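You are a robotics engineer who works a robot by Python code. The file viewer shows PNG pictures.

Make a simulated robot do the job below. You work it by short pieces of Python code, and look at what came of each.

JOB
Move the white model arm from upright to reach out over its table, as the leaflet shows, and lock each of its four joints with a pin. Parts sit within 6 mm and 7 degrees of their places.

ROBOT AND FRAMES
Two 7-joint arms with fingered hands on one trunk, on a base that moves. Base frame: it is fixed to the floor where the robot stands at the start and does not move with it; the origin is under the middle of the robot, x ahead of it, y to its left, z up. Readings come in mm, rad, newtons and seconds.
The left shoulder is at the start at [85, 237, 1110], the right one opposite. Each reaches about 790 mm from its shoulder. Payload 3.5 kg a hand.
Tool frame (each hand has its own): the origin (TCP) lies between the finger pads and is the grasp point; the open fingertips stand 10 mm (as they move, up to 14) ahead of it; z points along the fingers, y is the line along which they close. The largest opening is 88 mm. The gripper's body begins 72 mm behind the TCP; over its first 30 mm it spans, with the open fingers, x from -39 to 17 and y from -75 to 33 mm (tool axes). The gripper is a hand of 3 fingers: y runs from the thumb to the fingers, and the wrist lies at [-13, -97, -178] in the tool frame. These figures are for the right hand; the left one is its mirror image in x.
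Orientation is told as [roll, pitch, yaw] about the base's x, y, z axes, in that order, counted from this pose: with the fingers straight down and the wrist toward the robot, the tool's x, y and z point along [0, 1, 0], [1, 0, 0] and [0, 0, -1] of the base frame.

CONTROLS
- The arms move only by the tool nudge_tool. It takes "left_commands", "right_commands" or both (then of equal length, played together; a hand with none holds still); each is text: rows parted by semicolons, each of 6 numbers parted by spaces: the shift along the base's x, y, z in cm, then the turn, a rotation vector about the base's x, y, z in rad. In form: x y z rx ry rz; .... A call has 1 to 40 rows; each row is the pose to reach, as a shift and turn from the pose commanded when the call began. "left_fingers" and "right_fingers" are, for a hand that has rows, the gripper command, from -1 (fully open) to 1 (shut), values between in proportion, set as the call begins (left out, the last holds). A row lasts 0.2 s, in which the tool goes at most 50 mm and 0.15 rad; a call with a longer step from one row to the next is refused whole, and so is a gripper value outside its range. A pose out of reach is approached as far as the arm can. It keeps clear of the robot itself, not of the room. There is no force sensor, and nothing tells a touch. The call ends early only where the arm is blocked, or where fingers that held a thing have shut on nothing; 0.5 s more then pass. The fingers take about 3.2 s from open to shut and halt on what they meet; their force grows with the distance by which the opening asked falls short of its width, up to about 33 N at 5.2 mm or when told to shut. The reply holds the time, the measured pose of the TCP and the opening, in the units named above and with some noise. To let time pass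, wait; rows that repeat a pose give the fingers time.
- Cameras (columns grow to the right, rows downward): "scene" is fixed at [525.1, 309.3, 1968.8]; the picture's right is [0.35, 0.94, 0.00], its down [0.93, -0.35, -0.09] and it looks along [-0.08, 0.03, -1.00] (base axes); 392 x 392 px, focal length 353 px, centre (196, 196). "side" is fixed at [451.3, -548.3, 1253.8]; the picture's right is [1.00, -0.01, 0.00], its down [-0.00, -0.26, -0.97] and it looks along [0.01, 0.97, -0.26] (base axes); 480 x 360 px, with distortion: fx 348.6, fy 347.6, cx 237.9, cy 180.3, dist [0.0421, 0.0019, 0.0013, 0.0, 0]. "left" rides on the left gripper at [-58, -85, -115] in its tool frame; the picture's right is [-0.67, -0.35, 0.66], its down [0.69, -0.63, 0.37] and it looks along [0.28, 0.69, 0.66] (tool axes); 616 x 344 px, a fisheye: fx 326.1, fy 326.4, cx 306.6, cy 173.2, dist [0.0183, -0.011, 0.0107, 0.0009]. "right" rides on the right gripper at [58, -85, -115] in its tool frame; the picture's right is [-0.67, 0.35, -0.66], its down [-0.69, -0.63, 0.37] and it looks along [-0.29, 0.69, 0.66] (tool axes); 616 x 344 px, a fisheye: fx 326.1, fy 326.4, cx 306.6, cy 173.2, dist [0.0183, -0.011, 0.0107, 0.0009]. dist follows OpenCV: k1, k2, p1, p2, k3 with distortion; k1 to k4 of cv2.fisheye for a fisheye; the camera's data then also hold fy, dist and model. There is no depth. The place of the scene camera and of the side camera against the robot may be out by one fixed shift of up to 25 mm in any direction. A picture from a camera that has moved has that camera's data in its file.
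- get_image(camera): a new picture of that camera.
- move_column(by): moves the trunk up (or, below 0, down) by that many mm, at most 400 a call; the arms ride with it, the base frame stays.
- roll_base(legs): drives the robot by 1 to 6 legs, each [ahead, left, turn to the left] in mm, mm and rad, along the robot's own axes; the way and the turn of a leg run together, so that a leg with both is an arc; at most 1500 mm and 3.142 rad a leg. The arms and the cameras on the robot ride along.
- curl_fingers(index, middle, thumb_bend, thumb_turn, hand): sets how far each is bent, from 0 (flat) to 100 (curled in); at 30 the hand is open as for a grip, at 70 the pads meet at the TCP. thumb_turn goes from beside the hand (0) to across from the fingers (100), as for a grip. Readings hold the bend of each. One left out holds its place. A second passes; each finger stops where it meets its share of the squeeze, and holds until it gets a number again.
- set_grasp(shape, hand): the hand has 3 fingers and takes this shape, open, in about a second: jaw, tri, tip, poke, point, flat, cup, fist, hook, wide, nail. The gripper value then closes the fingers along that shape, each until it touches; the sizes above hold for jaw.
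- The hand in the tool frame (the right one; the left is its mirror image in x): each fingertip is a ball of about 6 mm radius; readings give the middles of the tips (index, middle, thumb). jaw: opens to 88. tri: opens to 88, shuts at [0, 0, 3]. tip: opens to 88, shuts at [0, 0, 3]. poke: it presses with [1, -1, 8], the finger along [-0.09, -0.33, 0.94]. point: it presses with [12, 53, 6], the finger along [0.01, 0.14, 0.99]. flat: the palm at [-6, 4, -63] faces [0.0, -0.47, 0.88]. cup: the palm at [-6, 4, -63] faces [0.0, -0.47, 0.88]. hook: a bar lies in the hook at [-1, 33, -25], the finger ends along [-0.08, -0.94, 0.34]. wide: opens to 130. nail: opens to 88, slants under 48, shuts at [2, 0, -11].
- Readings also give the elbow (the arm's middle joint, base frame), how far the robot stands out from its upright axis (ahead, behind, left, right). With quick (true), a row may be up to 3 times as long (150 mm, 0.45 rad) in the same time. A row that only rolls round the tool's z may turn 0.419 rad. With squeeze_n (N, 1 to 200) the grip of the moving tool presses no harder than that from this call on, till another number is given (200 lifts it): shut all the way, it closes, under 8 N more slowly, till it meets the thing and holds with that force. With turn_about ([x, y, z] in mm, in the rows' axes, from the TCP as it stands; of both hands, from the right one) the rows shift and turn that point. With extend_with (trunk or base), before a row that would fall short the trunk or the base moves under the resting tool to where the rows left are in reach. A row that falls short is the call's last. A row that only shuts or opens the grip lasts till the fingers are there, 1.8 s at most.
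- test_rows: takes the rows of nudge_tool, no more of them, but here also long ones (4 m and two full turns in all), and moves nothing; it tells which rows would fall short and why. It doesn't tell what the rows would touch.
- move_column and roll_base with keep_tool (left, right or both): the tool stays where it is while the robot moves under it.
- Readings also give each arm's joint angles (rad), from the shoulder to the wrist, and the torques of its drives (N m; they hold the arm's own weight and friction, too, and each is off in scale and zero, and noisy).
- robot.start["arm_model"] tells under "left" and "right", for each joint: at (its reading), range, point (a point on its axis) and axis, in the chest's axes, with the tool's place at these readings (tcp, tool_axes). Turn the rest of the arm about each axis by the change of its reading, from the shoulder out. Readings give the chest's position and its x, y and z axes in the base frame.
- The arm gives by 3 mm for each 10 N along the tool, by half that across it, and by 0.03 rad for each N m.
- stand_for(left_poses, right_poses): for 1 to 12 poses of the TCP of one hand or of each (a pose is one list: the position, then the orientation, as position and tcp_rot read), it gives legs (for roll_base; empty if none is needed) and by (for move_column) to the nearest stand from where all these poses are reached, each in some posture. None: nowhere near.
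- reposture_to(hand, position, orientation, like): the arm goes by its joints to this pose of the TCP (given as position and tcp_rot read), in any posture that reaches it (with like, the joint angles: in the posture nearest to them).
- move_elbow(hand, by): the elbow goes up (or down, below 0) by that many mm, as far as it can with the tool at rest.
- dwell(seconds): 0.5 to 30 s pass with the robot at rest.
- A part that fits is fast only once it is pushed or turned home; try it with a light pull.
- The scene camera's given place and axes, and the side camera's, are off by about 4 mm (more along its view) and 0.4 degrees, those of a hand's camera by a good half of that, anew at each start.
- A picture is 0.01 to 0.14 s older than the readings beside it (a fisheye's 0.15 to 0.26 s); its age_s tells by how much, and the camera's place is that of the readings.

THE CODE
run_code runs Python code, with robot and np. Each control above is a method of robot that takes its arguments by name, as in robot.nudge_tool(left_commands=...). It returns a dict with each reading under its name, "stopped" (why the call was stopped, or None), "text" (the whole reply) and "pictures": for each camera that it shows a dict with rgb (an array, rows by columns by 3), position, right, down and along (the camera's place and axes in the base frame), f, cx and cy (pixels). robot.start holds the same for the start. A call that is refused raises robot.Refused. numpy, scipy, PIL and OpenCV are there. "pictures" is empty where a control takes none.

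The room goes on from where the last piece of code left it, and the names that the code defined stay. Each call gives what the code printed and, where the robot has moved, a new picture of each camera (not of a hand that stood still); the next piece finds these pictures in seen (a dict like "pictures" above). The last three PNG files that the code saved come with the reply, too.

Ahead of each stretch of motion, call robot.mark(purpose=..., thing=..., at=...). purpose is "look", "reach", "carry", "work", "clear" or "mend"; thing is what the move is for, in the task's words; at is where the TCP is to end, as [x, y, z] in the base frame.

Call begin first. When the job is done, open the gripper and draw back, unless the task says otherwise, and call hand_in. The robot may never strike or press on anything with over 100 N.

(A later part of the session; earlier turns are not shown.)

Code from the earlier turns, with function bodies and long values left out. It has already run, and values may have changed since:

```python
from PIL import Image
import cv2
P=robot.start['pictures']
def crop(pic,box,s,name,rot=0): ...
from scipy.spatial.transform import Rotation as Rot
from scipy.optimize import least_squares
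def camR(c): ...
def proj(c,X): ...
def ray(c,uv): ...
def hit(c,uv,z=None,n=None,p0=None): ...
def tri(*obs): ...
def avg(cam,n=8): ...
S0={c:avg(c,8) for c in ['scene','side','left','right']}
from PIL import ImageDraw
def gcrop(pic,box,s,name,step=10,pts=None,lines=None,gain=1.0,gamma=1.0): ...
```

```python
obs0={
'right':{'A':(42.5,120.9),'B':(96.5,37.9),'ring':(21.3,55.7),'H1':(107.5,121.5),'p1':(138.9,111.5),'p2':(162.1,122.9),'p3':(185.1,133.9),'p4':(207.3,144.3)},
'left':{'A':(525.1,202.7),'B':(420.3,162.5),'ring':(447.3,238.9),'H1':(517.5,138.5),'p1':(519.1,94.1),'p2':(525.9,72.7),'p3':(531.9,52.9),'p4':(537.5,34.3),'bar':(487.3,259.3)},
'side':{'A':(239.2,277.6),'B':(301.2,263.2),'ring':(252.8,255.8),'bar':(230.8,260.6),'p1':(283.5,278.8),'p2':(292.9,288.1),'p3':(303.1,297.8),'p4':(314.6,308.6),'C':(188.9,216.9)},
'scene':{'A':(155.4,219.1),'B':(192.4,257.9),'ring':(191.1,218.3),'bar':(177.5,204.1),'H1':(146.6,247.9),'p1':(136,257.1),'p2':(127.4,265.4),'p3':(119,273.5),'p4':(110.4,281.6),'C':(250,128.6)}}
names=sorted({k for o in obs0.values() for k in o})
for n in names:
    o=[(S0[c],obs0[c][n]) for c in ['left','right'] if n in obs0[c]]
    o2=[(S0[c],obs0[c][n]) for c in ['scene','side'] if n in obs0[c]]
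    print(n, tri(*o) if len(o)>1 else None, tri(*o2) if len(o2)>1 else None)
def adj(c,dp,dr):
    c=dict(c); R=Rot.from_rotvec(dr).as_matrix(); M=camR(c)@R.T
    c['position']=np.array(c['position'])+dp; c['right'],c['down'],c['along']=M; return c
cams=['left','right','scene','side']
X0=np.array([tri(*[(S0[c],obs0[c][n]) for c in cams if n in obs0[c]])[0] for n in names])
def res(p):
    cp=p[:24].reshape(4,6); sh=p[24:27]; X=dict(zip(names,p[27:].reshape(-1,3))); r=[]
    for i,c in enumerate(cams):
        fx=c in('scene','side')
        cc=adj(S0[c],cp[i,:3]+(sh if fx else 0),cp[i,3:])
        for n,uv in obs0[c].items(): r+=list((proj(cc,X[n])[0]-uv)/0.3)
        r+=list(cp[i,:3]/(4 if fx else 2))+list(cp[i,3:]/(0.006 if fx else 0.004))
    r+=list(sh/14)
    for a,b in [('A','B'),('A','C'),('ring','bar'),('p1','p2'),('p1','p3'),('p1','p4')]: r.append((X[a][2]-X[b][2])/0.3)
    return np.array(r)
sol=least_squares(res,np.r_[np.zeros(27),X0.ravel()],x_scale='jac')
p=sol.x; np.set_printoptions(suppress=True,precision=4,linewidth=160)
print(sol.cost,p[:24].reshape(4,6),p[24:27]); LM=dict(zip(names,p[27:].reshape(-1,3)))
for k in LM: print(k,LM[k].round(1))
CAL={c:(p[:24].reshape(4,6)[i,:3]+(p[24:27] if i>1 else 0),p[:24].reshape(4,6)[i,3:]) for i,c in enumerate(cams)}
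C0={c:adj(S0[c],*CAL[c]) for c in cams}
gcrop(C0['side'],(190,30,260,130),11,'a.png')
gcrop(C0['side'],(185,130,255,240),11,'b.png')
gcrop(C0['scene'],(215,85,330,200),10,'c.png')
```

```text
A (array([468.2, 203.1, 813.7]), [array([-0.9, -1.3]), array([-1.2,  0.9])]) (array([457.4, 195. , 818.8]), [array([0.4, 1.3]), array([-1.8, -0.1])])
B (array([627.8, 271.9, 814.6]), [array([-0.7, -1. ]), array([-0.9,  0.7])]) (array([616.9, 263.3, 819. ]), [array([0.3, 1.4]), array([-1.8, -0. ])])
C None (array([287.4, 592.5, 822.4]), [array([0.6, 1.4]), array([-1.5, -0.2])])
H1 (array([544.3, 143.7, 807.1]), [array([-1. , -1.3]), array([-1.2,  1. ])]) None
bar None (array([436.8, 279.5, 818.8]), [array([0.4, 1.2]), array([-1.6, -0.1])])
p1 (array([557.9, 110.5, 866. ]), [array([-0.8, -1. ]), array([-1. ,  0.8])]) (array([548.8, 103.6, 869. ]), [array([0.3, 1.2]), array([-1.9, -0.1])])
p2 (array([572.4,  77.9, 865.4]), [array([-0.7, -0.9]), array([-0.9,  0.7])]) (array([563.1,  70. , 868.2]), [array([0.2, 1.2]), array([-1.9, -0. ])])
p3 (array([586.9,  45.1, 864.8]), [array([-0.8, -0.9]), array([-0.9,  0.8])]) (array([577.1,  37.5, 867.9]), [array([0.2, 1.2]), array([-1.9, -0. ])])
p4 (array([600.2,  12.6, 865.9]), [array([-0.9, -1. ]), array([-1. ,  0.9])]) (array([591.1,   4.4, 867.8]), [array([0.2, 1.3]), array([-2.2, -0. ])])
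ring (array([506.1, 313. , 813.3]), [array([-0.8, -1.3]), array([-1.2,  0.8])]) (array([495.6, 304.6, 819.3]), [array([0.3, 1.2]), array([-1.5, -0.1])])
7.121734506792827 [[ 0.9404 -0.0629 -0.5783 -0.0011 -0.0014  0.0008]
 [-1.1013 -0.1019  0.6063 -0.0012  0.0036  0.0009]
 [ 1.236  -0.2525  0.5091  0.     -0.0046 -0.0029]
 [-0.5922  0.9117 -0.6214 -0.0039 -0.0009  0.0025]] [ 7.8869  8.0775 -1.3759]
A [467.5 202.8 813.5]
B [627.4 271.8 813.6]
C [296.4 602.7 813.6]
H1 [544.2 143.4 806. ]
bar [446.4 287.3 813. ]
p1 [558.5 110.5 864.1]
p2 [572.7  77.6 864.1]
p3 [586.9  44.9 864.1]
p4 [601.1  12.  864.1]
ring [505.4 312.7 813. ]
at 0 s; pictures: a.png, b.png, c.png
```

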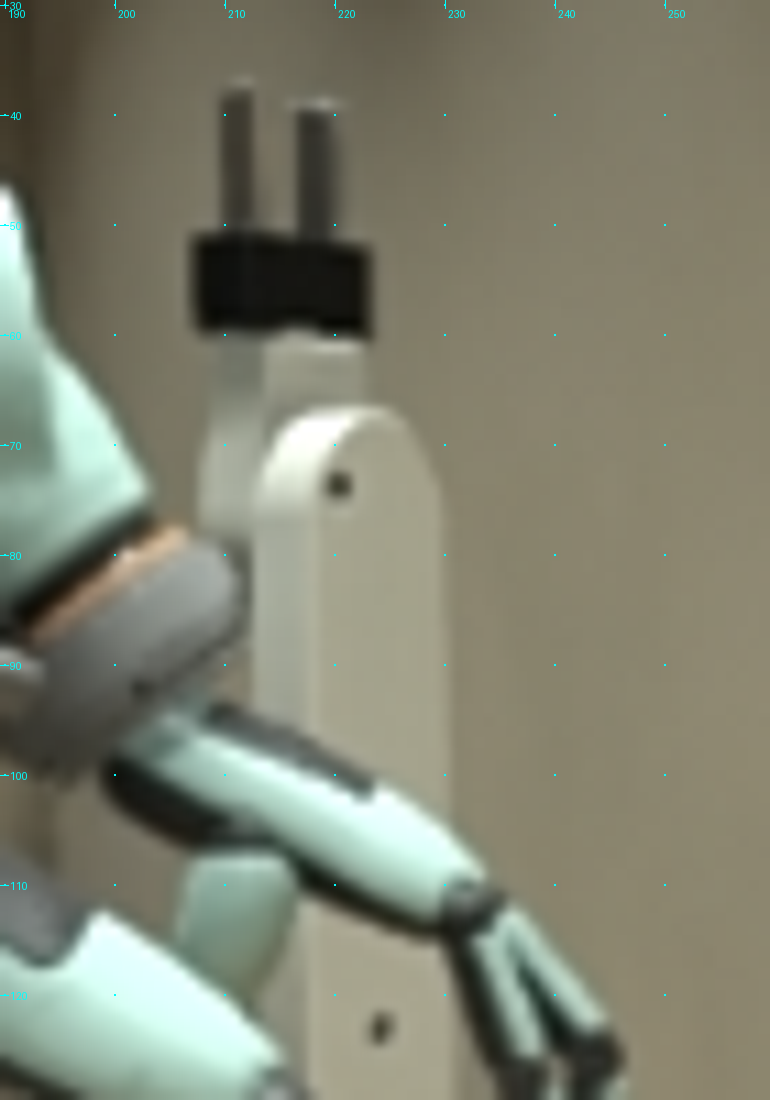

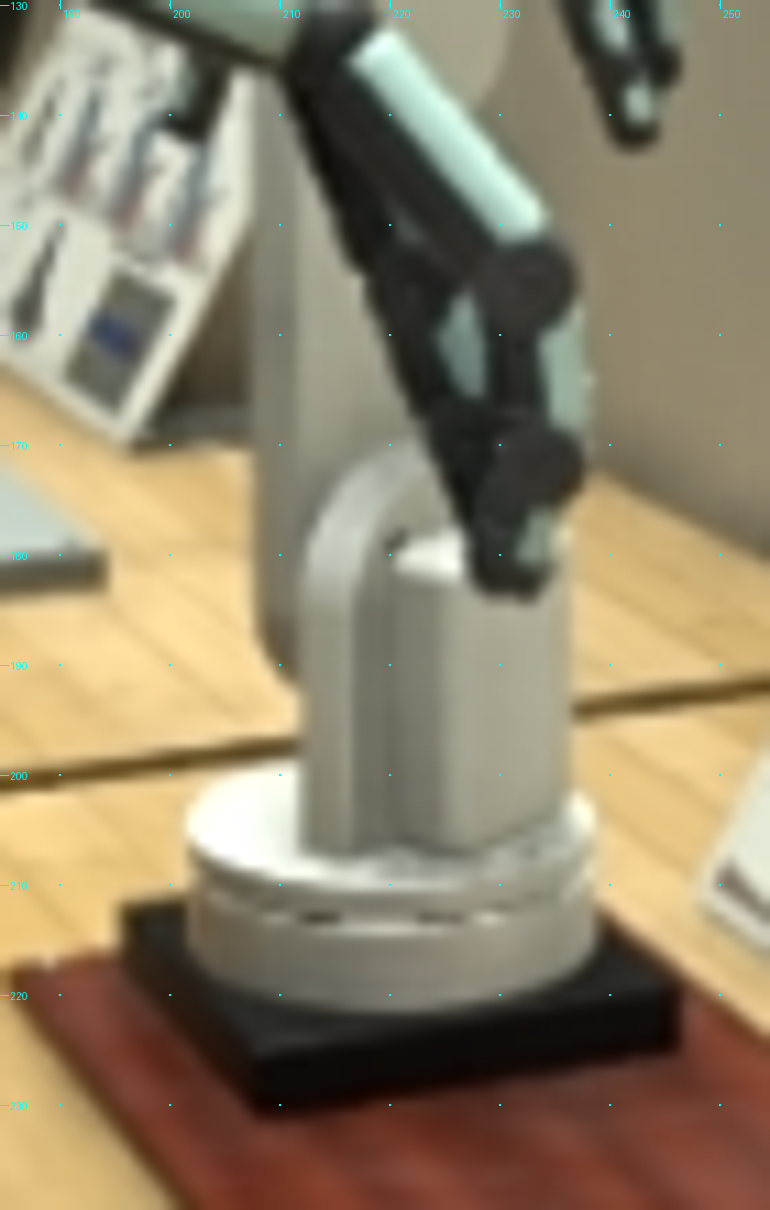

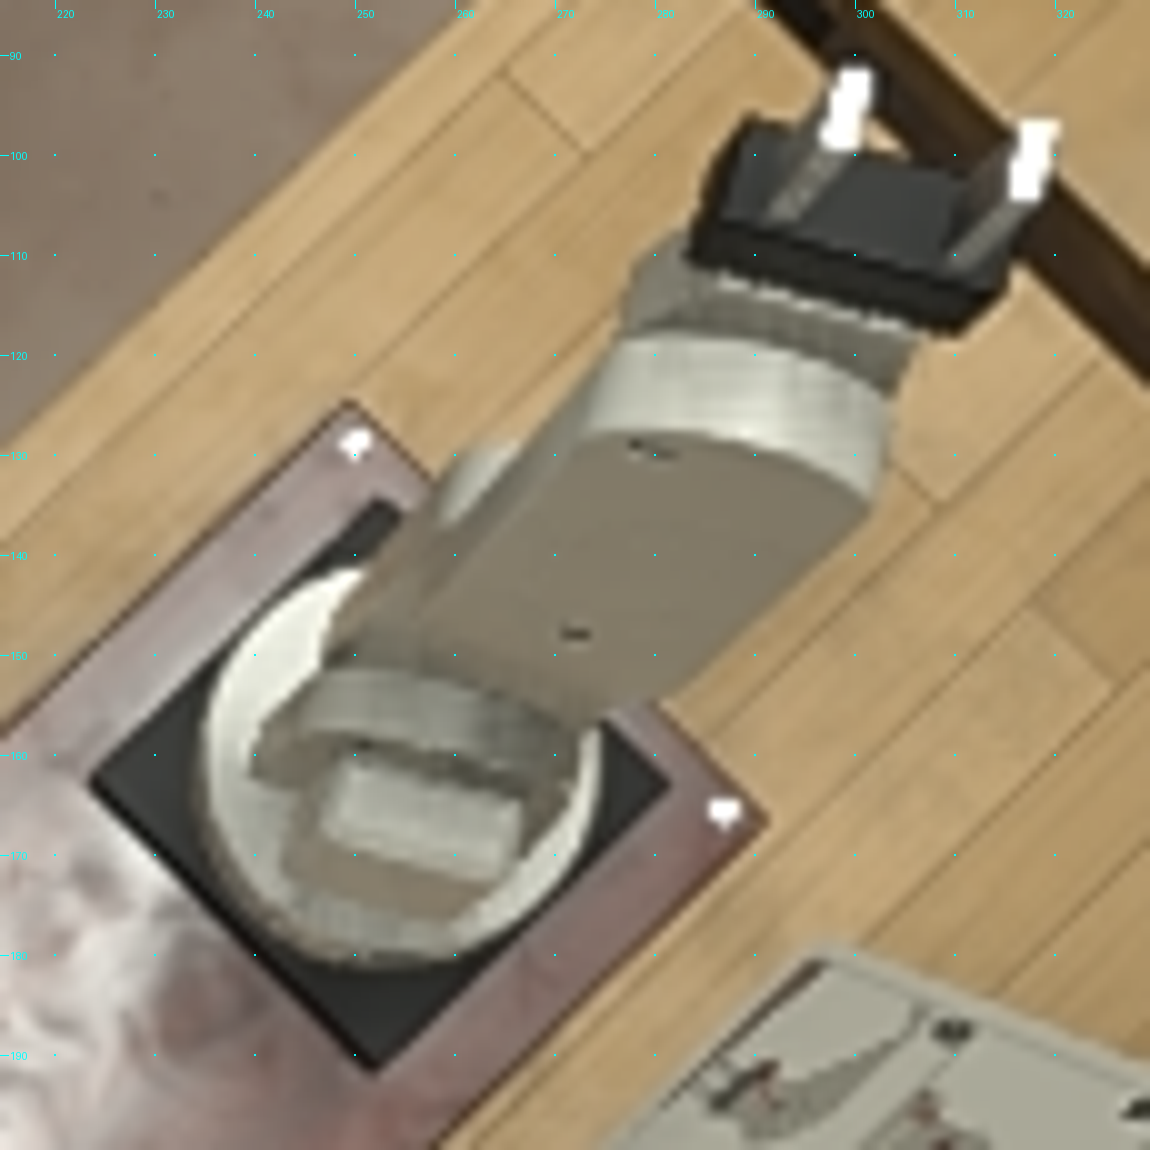

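```python
sc,sd=C0['scene'],C0['side']
F={'f1':((299.3,95.5),(211.2,37.3)),'f2':((317.5,100.3),(218.2,39.1)),'wh':((279.6,129.4),(220.3,73.7)),'eh':((272,147.8),(224.1,123)),'sh':((250.8,158.8),(220.9,178.4)),
'c1':((223.3,162.6),(207.5,225.5)),'c2':((251.8,192),(246.3,219.5)),'c3':((252.5,134),(195.5,211.7)),'disc':((254.7,160.5),(220,204)),
'Lbr':((206.5,266.8),(315.3,260.3)),'Lbl':((297.5,178.7),(247.5,211)),'Ltr':((252,324),(368.3,160.3)),'Ltl':((370,206),(284.3,139.6))}
W={}
for k,(a,b) in F.items():
    W[k],e=tri((sc,a),(sd,b)); print(k,W[k],e)
U=LM['A']-LM['C']; U[2]=0; U/=np.linalg.norm(U); print(U,np.degrees(np.arctan2(U[1],U[0])))
def rectify(c,o,ex,ey,w,h,s,gamma=1,gain=1):
    xs,ys=np.meshgrid(np.arange(int(w*s))/s,np.arange(int(h*s))/s)
    X=np.array(o)+xs.reshape(-1,1)*ex+ys.reshape(-1,1)*ey
    uv=proj(c,X).astype(np.float32).reshape(xs.shape+(2,))
    a=cv2.remap(c['rgb'],uv[...,0],uv[...,1],cv2.INTER_CUBIC)
    return (np.clip((a/255.)**gamma*gain,0,1)*255).astype(np.uint8)
nrm=lambda v:np.array(v,float)/np.linalg.norm(v)
ex=W['Ltr']-W['Ltl']; ey=W['Lbl']-W['Ltl']; lw,lh=np.linalg.norm(ex),np.linalg.norm(ey); print(lw,lh)
LEAF=(W['Ltl'],nrm(ex),nrm(ey),lw,lh)
for n,c in zip('abc',['scene','side','left']):
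    Image.fromarray(rectify(C0[c],*LEAF,3)).save(n+'.png')
```

```text
f1 [ 390.1  558.4 1390.8] [array([-0.4, -0.9]), array([0.5, 0.1])]
f2 [ 408.8  584.6 1389.4] [array([-0.3, -0.6]), array([0.4, 0.1])]
wh [ 415.4  538.8 1289.2] [array([-0.2, -0.4]), array([0.3, 0.1])]
eh [ 424.9  552.8 1143.6] [array([-0.2, -0.4]), array([0.3, 0. ])]
sh [412.  533.5 970.6] [array([0.1, 0.2]), array([-0.2, -0. ])]
c1 [373.  474.9 833.7] [array([-0.2, -0.4]), array([0.4, 0. ])]
c2 [495.4 526.5 833.3] [array([-0.1, -0.4]), array([0.4, 0. ])]
c3 [320.4 598.6 834.4] [array([0. , 0.1]), array([-0.1, -0. ])]
disc [408.1 564.  874. ] [array([-0.1, -0.2]), array([0.2, 0. ])]
Lbr [670.9 303.8 804.8] [array([0., 0.]), array([-0.,  0.])]
Lbl [506.1 691.  802.6] [array([-0.2, -0.6]), array([0.6, 0. ])]
Ltr [ 810.3  363.  1064.8] [array([-0.1, -0.8]), array([ 0.7, -0.1])]
Ltl [ 643.6  755.6 1062.2] [array([-0.3, -0.9]), array([ 0.7, -0. ])]
[ 0.3934 -0.9194  0.    ] -66.83390938903806
426.5330116180927 300.7849231593898
at 0 s; pictures: a.png, b.png, c.png
```

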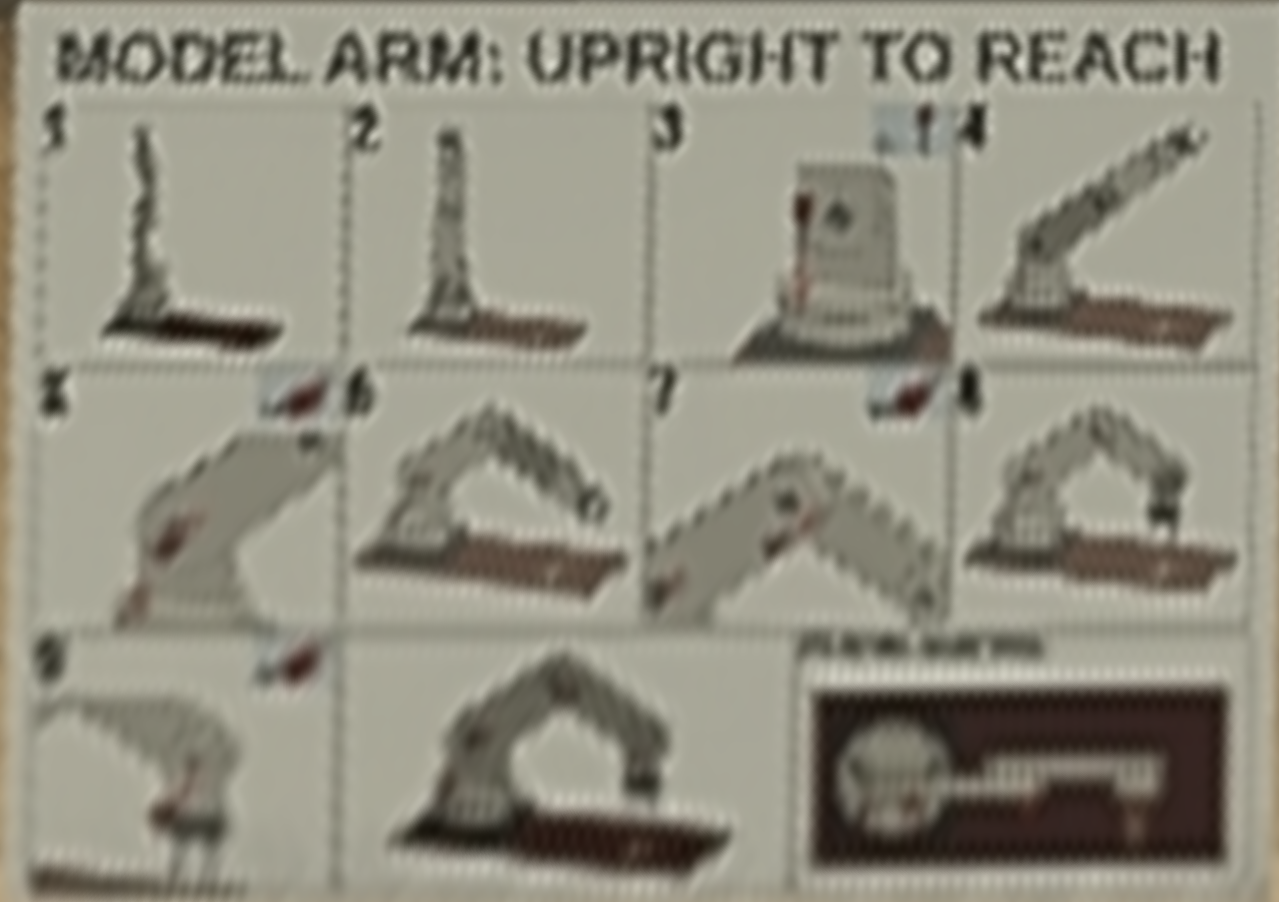

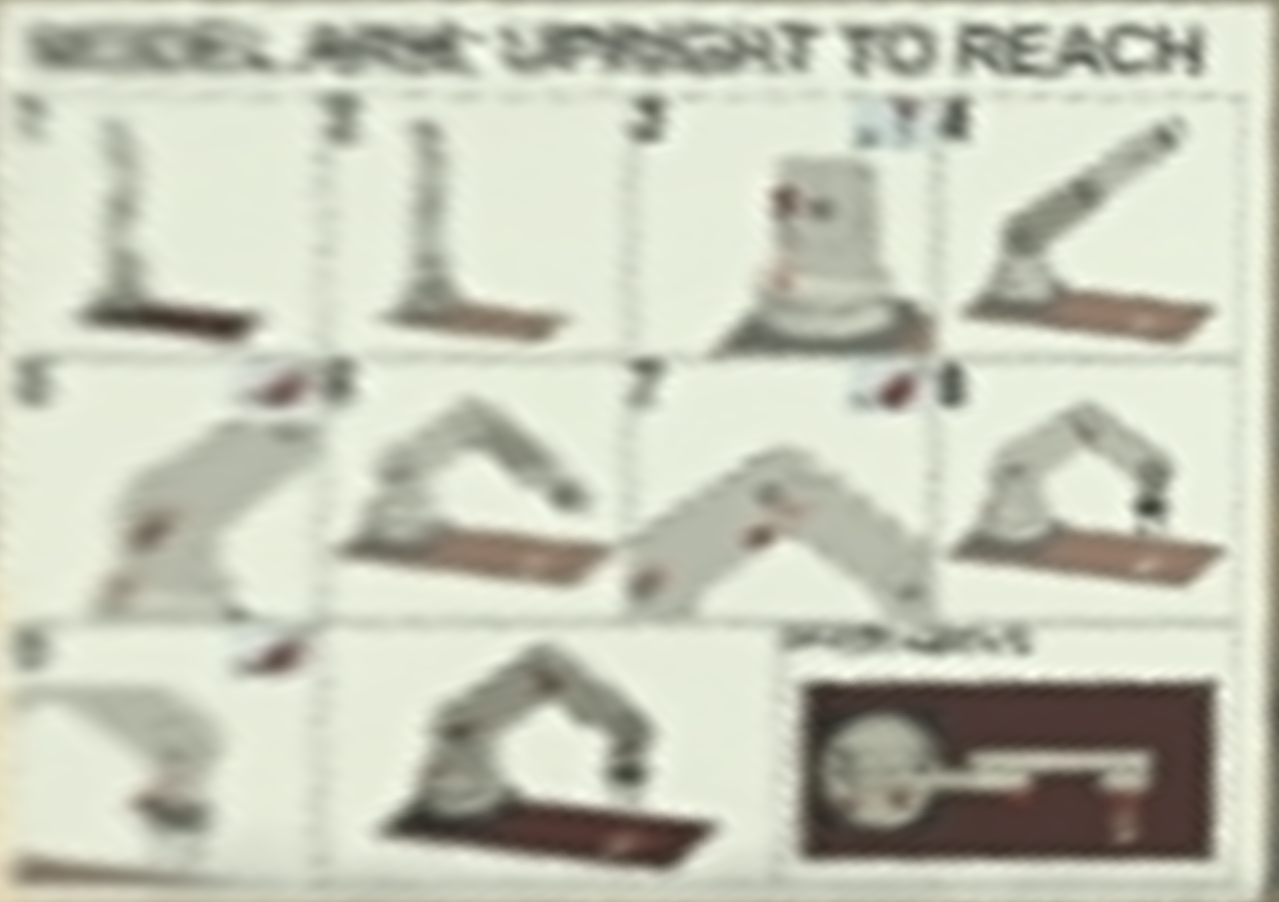

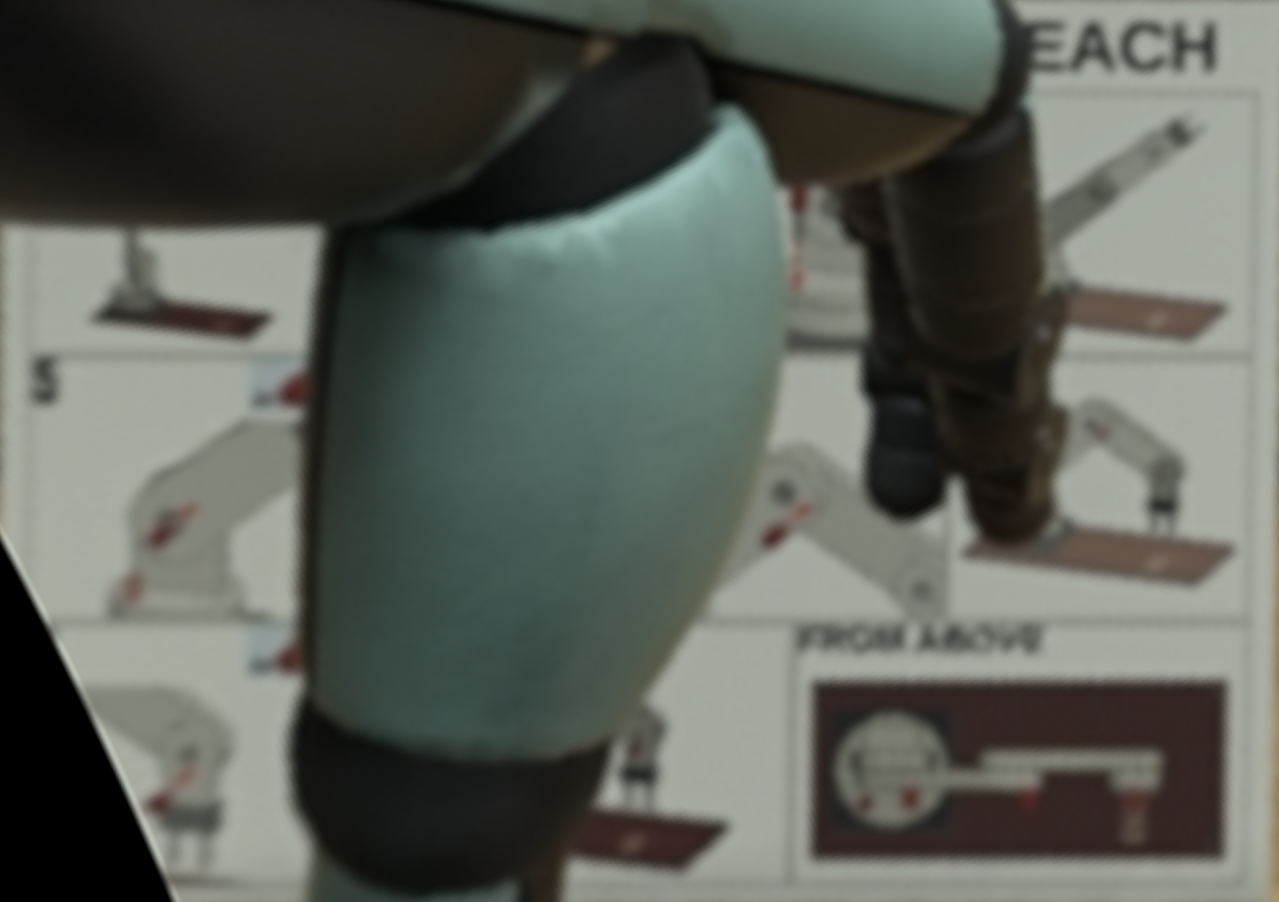

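```python
V=np.array([-U[1],U[0],0]); Z=np.array([0,0,1.]); O=np.array([407.9,562.8,0])
def M(u,v,z): return O+u*U+v*V+z*Z
def toM(X): X=np.asarray(X)-O; return np.stack([X@U,X@V,X@Z],-1).round(1)
for k in LM: print(k,toM(LM[k]))
for k in W: print(k,toM(W[k]))
print('edge',toM(hit(sc,(90,249),803)),toM(hit(sc,(276,72),803)))
print('robot base',[hit(sc,q,250).round() for q in [(70,200),(148,177),(125,103)]],[toM(hit(sc,q,250)) for q in [(70,200),(148,177),(125,103)]])
# hand seen from the side, rectified in its own y-z plane
im=rectify(sd,[404-220,-41,1122+240],np.array([1.,0,0]),-Z,320,280,3); I=Image.fromarray(im); d=ImageDraw.Draw(I)
for y in range(-220,100,20):
    for z in range(-240,40,20):
        d.ellipse([(y+220)*3-1,(z+240)*3-1,(y+220)*3+1,(z+240)*3+1],fill=(255,0,0) if y==0 or z==0 else (0,255,255))
I.save('a.png')
im=rectify(sc,[404-260,-41+120,1170],np.array([1.,0,0]),np.array([0,-1.,0]),380,240,3); Image.fromarray(im).save('b.png')
R0=np.array([[0,1,0],[1,0,0],[0,0,-1.]]).T
def Rof(rpy): return Rot.from_euler('xyz',rpy).as_matrix()@R0
def rpyof(R): return Rot.from_matrix(R@R0.T).as_euler('xyz')
st=robot.start
tips=np.array(st['right_position'])+np.array(st['right_fingertips']+[[0,0,0],[0,0,20],[0,0,40],[0,0,60]])@Rof(st['right_tcp_rot']).T
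gcrop(C0['right'],(0,0,616,344),2,'c.png',step=50,pts=tips,gamma=0.6)
```

```text
A [354.4 -86.8 813.5]
B [353.9  87.4 813.6]
C [-80.6 -86.8 813.6]
H1 [439.2 -39.7 806. ]
bar [268.4 -73.  813. ]
p1 [475.1 -39.5 864.1]
p2 [510.9 -39.3 864.1]
p3 [546.6 -39.1 864.1]
p4 [582.4 -39.1 864.1]
ring [268.3  -8.8 813. ]
f1 [  -3.   -18.1 1390.8]
f2 [ -19.7    9.4 1389.4]
wh [  25.    -2.5 1289.2]
eh [  15.9   11.7 1143.6]
sh [ 28.6  -7.8 970.6]
c1 [ 67.1 -66.7 833.7]
c2 [ 67.8  66.2 833.3]
c3 [-67.3 -66.4 834.4]
disc [ -1.    0.7 874. ]
Lbr [341.6 139.9 804.8]
Lbl [-79.2 140.7 802.6]
Ltr [ 342.   291.4 1064.8]
Ltl [ -84.5  292.5 1062.2]
edge [ 576. -166.  803.] [-286.9 -166.7  803. ]
robot base [array([ 199., -210.,  250.]), array([228., 185., 250.]), array([-164.,  206.,  250.])] [array([ 628.5, -496.5,  250. ]), array([ 276.8, -314.6,  250. ]), array([ 103.7, -665.9,  250. ])]
at 0 s; pictures: a.png, b.png, c.png
```

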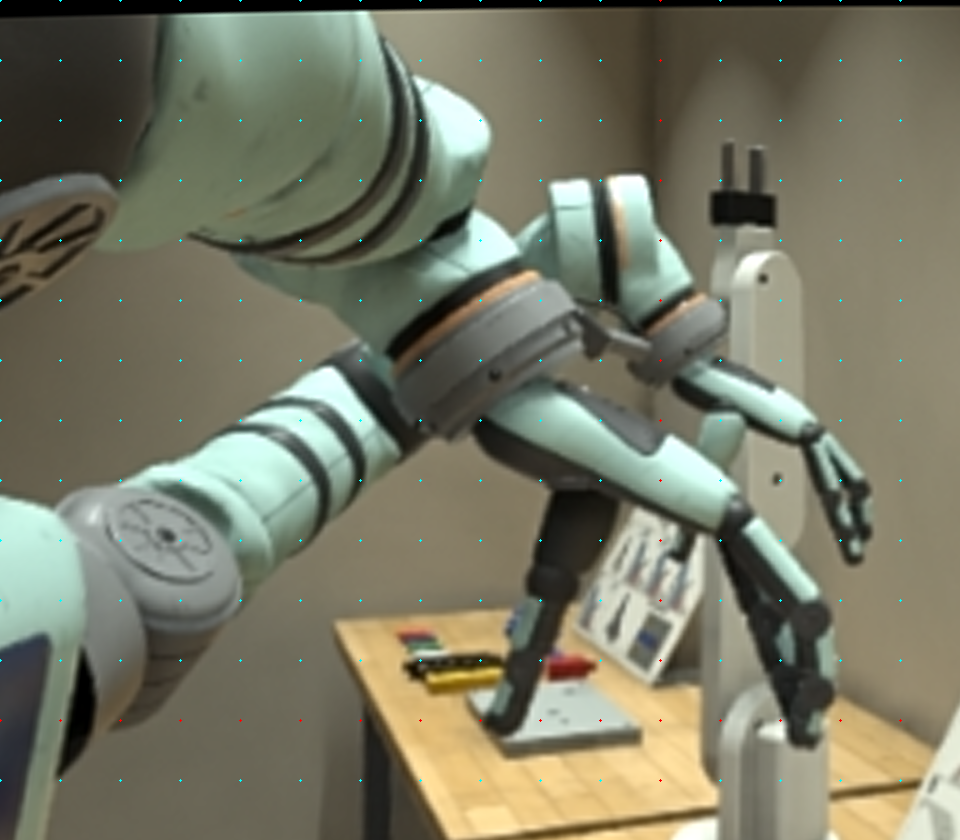

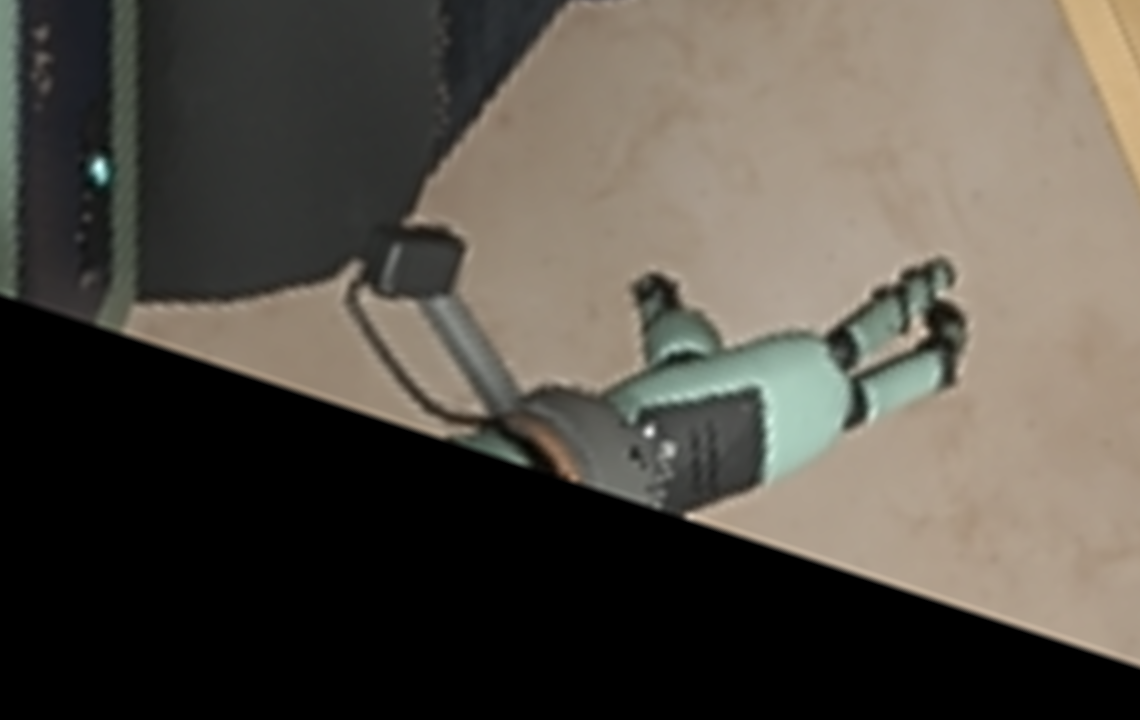

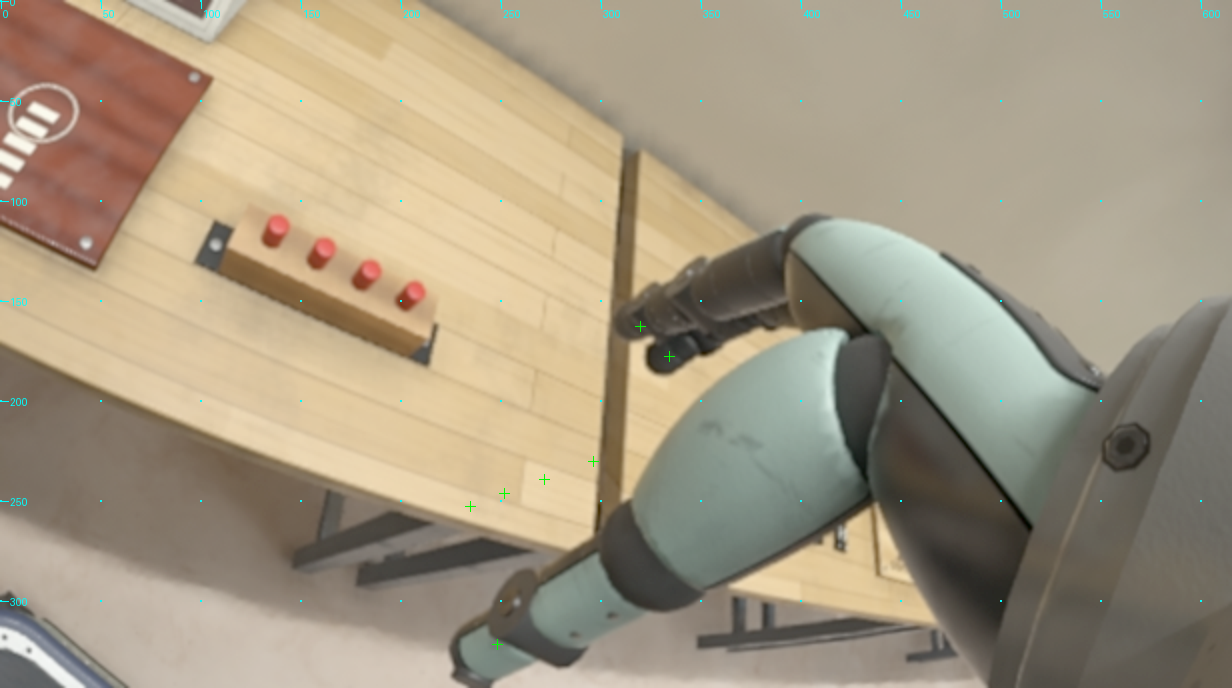

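```python
AM=robot.start['arm_model']
def rv(a,t):
    K=np.array([[0,-a[2],a[1]],[a[2],0,-a[0]],[-a[1],a[0],0]]); return np.eye(3)+np.sin(t)*K+(1-np.cos(t))*K@K
def ortho(R): u,s,vt=np.linalg.svd(R); return u@vt
KM={h:dict(q0=np.array(m['at']),P=np.array(m['point']),A=np.array([nrm(a) for a in m['axis']]),t=np.array(m['tcp']),R=ortho(np.array(m['tool_axes']).T),lo=np.array(m['range'])[:,0],hi=np.array(m['range'])[:,1]) for h,m in AM.items()}
def fk(h,q):
    m=KM[h]; R=np.eye(3); t=np.zeros(3); P=[];A=[]
    for i in range(7):
        P.append(R@m['P'][i]+t); A.append(R@m['A'][i])
        Ri=rv(m['A'][i],q[i]-m['q0'][i]); t=t+R@(m['P'][i]-Ri@m['P'][i]); R=R@Ri
    return R@m['t']+t,R@m['R'],np.array(P),np.array(A)
def logR(R): return Rot.from_matrix(R).as_rotvec()
def ik(h,p,R,q,it=40,ns=0.0):
    m=KM[h]; q=np.array(q,float)
    for k in range(it):
        t,Rt,P,A=fk(h,q); e=np.r_[(p-t)/300,logR(R@Rt.T)]
        J=np.vstack([np.cross(A,t-P).T/300,A.T]); Ji=J.T@np.linalg.inv(J@J.T+1e-3*np.eye(6))
        dq=Ji@e
        if ns and k<it-3:
            g=np.exp(-(q-m['lo'])/0.3)-np.exp(-(m['hi']-q)/0.3); dq+=ns*(np.eye(7)-Ji@J)@g
        elif np.abs(e).max()<1e-4: break
        dq*=min(1,0.4/max(np.abs(dq).max(),1e-9)); q=np.clip(q+dq,m['lo'],m['hi'])
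    return q,np.linalg.norm(e)*300
CH0=ortho(np.array(st['chest axes']).T); hV=np.arctan2(V[1],V[0])
def chest(u,v,hd,dz=0):
    Rz=rv(Z,hV+np.radians(hd)); return M(u,v,0)+Rz@np.array([29.9,0,1110+dz]),Rz@CH0
def Rzy(z,y):
    z=nrm(z); y=nrm(np.array(y)-z*(np.array(y)@z)); return np.array([np.cross(y,z),y,z]).T
rad=np.radians
def Rfront(roll,yaw=0):  # z along V; roll 0: y to the left, 90: y up, 180: y to the right
    return rv(Z,rad(yaw))@rv(V,rad(roll))@Rzy(V,-U)
def Rdown(yaw): return rv(Z,rad(yaw))@Rzy(-Z,V)
rng=np.random.default_rng(0)
def best(h,p,R,ch,n=14):
    pc=ch[1].T@(p-ch[0]); Rc=ch[1].T@R; m=KM[h]; out={}
    for k in range(n):
        q,e=ik(h,pc,Rc,m['q0'] if k==0 else np.r_[rng.uniform([0,0.3,-1,1],[2,1.8,1,2.2]),rng.uniform(-2.6,2.6,3)],35,0.3)
        if e<1:
            mg=np.minimum(q-m['lo'],m['hi']-q).min(); s=int(np.sign(q[5]))
            if s not in out or mg>out[s][0]: out[s]=(round(mg,2),q.round(2),toM(ch[1]@fk(h,q)[2][3]+ch[0]).round())
    return out
import time; t0=time.time()
ch=chest(200,-590,0)
for h,p in [('left',M(0,-10,1080)),('right',M(25,-70,970)),('right',M(268,-70,940))]:
    for roll in range(0,360,45):
        print(h,toM(p),roll,best(h,p,Rfront(roll),ch))
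print(time.time()-t0)
```

```text
left [  -0.  -10. 1080.] 0 {-1: (np.float64(0.36), array([ 0.7 , -0.03, -0.21,  2.06, -0.6 , -1.62,  2.64]), array([   3., -352.,  851.])), 1: (np.float64(0.45), array([ 0.77,  0.22, -0.37,  2.06,  1.56,  1.93, -1.47]), array([ -62., -323.,  870.]))}
left [  -0.  -10. 1080.] 45 {-1: (np.float64(0.47), array([ 0.55,  0.19, -0.29,  2.05, -0.97, -1.12,  2.18]), array([ -69., -382.,  834.])), 1: (np.float64(0.47), array([ 0.55,  0.2 , -0.29,  2.05,  1.57,  1.13, -1.57]), array([ -72., -380.,  835.]))}
left [  -0.  -10. 1080.] 90 {-1: (np.float64(0.44), array([ 0.52,  0.61, -0.36,  2.07, -1.05, -0.8 ,  1.81]), array([-186., -388.,  872.])), 1: (np.float64(0.43), array([ 0.65,  0.85, -0.6 ,  2.08,  1.64,  1.12, -1.72]), array([-234., -363.,  929.]))}
left [  -0.  -10. 1080.] 135 {-1: (np.float64(0.4), array([ 0.46,  0.54, -0.04,  2.11,  0.65, -0.26, -0.72]), array([-180., -404.,  861.])), 1: (np.float64(0.4), array([ 0.46,  0.33,  0.09,  2.11, -2.29,  0.45,  1.72]), array([-126., -403.,  837.]))}
left [  -0.  -10. 1080.] 180 {-1: (np.float64(0.36), array([ 0.62,  0.39,  0.2 ,  2.15,  1.28, -1.22, -1.44]), array([-136., -358.,  864.])), 1: (np.float64(0.36), array([ 0.59,  0.89, -0.1 ,  2.15, -2.42,  0.71,  1.61]), array([-252., -376.,  941.]))}
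left [  -0.  -10. 1080.] 225 {-1: (np.float64(0.34), array([ 0.88,  1.06, -0.29,  2.17,  1.27, -1.31, -1.31]), array([-266., -331., 1018.])), 1: (np.float64(0.32), array([ 1.15,  1.38, -0.73,  2.19, -2.49,  0.95,  1.5 ]), array([-295., -348., 1116.]))}
left [  -0.  -10. 1080.] 270 {-1: (np.float64(0.34), array([ 1.27,  1.1 , -0.71,  2.17,  1.37, -1.9 , -1.36]), array([-243., -284., 1088.])), 1: (np.float64(0.24), array([ 0.96,  0.1 ,  0.08,  2.15,  2.01,  2.62, -0.94]), array([ -26., -281.,  908.]))}
left [  -0.  -10. 1080.] 315 {-1: (np.float64(0.37), array([ 1.81,  1.08, -1.47,  2.14,  1.47, -2.25, -1.33]), array([-197., -256., 1191.])), 1: (np.float64(0.41), array([ 0.9 ,  0.07, -0.15,  2.11,  1.65,  2.36, -1.34]), array([ -16., -298.,  891.]))}
right [ 25. -70. 970.] 0 {-1: (np.float64(0.67), array([ 1.65,  0.27, -1.61,  1.73,  0.11, -1.43,  0.74]), array([ 391., -205., 1074.])), 1: (np.float64(0.41), array([ 0.91,  0.01, -0.93,  1.71,  2.38,  0.98,  2.28]), array([ 384., -313.,  883.]))}
right [ 25. -70. 970.] 45 {1: (np.float64(0.44), array([ 1.53,  0.13, -1.7 ,  1.51,  1.79,  1.81, -2.56]), array([ 364., -222., 1026.])), -1: (np.float64(0.54), array([ 1.4 ,  0.14, -1.56,  1.51, -0.42, -1.66,  1.55]), array([ 378., -232.,  992.]))}
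right [ 25. -70. 970.] 90 {1: (np.float64(0.24), array([ 1.14, -0.16, -1.31,  1.09,  1.17,  1.9 , -2.02]), array([ 315., -298.,  927.])), -1: (np.float64(0.24), array([ 1.13, -0.17, -1.3 ,  1.09, -0.78, -1.88,  2.33]), array([ 316., -300.,  924.]))}
right [ 25. -70. 970.] 135 {}
right [ 25. -70. 970.] 180 {}
right [ 25. -70. 970.] 225 {1: (np.float64(0.03), array([ 2.24, -0.37, -1.99,  0.87, -2.41,  1.93,  0.65]), array([ 197., -315., 1156.])), -1: (np.float64(0.09), array([ 1.99, -0.31, -1.66,  0.87,  1.7 , -2.25, -1.15]), array([ 218., -289., 1116.]))}
right [ 25. -70. 970.] 270 {1: (np.float64(0.35), array([ 2.27, -0.05, -1.86,  1.34, -2.4 ,  1.47,  1.65]), array([ 259., -269., 1213.])), -1: (np.float64(0.32), array([ 1.61, -0.08, -1.2 ,  1.34,  1.1 , -2.13, -0.83]), array([ 299., -240., 1050.]))}
right [ 25. -70. 970.] 315 {1: (np.float64(0.32), array([ 1.11, -0.08, -0.89,  1.65,  2.54,  1.63,  1.28]), array([ 343., -284.,  928.])), -1: (np.float64(0.59), array([ 1.64,  0.19, -1.38,  1.66,  0.74, -1.56, -0.26]), array([ 368., -210., 1073.]))}
right [268. -70. 940.] 0 {1: (np.float64(0.29), array([ 0.64,  0.81, -0.82,  2.22,  2.57,  0.7 ,  2.6 ]), array([ 624., -366.,  914.])), -1: (np.float64(0.32), array([ 0.29,  0.25, -0.35,  2.2 ,  0.57, -0.7 , -1.45]), array([ 500., -459.,  813.]))}
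right [268. -70. 940.] 45 {1: (np.float64(0.51), array([ 0.18,  0.14, -0.37,  2.  , -0.03,  0.08, -0.77]), array([ 470., -495.,  803.])), -1: (np.float64(0.51), array([ 0.23,  0.26, -0.46,  2.01, -1.96, -0.17,  1.35]), array([ 501., -479.,  810.]))}
right [268. -70. 940.] 90 {1: (np.float64(0.69), array([ 0.64,  0.5 , -1.04,  1.83,  1.08,  1.52, -1.8 ]), array([ 543., -364.,  862.])), -1: (np.float64(0.69), array([ 0.62,  0.49, -1.02,  1.83, -1.21, -1.48,  2.21]), array([ 541., -370.,  858.]))}
right [268. -70. 940.] 135 {-1: (np.float64(0.26), array([ 0.42,  0.04, -0.73,  1.71, -1.33, -1.53,  2.75]), array([ 424., -431.,  814.])), 1: (np.float64(0.46), array([ 0.43,  0.06, -0.74,  1.71,  0.92,  1.55, -1.3 ]), array([ 428., -427.,  815.]))}
right [268. -70. 940.] 180 {1: (np.float64(0.41), array([ 0.6 ,  0.01, -0.8 ,  1.77,  1.11,  2.11, -1.16]), array([ 405., -385.,  833.])), -1: (np.float64(0.41), array([ 0.75,  0.14, -0.94,  1.77, -0.19, -2.45, -2.55]), array([ 433., -342.,  855.]))}
right [268. -70. 940.] 225 {1: (np.float64(0.38), array([ 0.64, -0.03, -0.69,  1.95,  1.43,  2.31, -0.81]), array([ 394., -373.,  840.])), -1: (np.float64(0.55), array([ 1.99,  0.41, -1.96,  1.97,  1.69, -2.26, -0.65]), array([ 407., -205., 1184.]))}
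right [268. -70. 940.] 270 {-1: (np.float64(0.36), array([ 0.67,  0.14, -0.59,  2.16,  0.52, -2.21, -1.67]), array([ 443., -354.,  847.])), 1: (np.float64(0.02), array([ 2.27,  0.53, -2.21,  2.17, -2.84,  1.4 ,  2.1 ]), array([ 423., -234., 1270.]))}
right [268. -70. 940.] 315 {-1: (np.float64(0.25), array([ 0.54,  0.33, -0.48,  2.27,  0.59, -1.52, -1.41]), array([ 509., -383.,  840.])), 1: (np.float64(0.06), array([ 0.46,  0.14, -0.37,  2.26,  2.8 ,  1.56,  0.6 ]), array([ 460., -410.,  821.]))}
2.2254905700683594
at 0 s; pictures: none, as the robot has not moved
```

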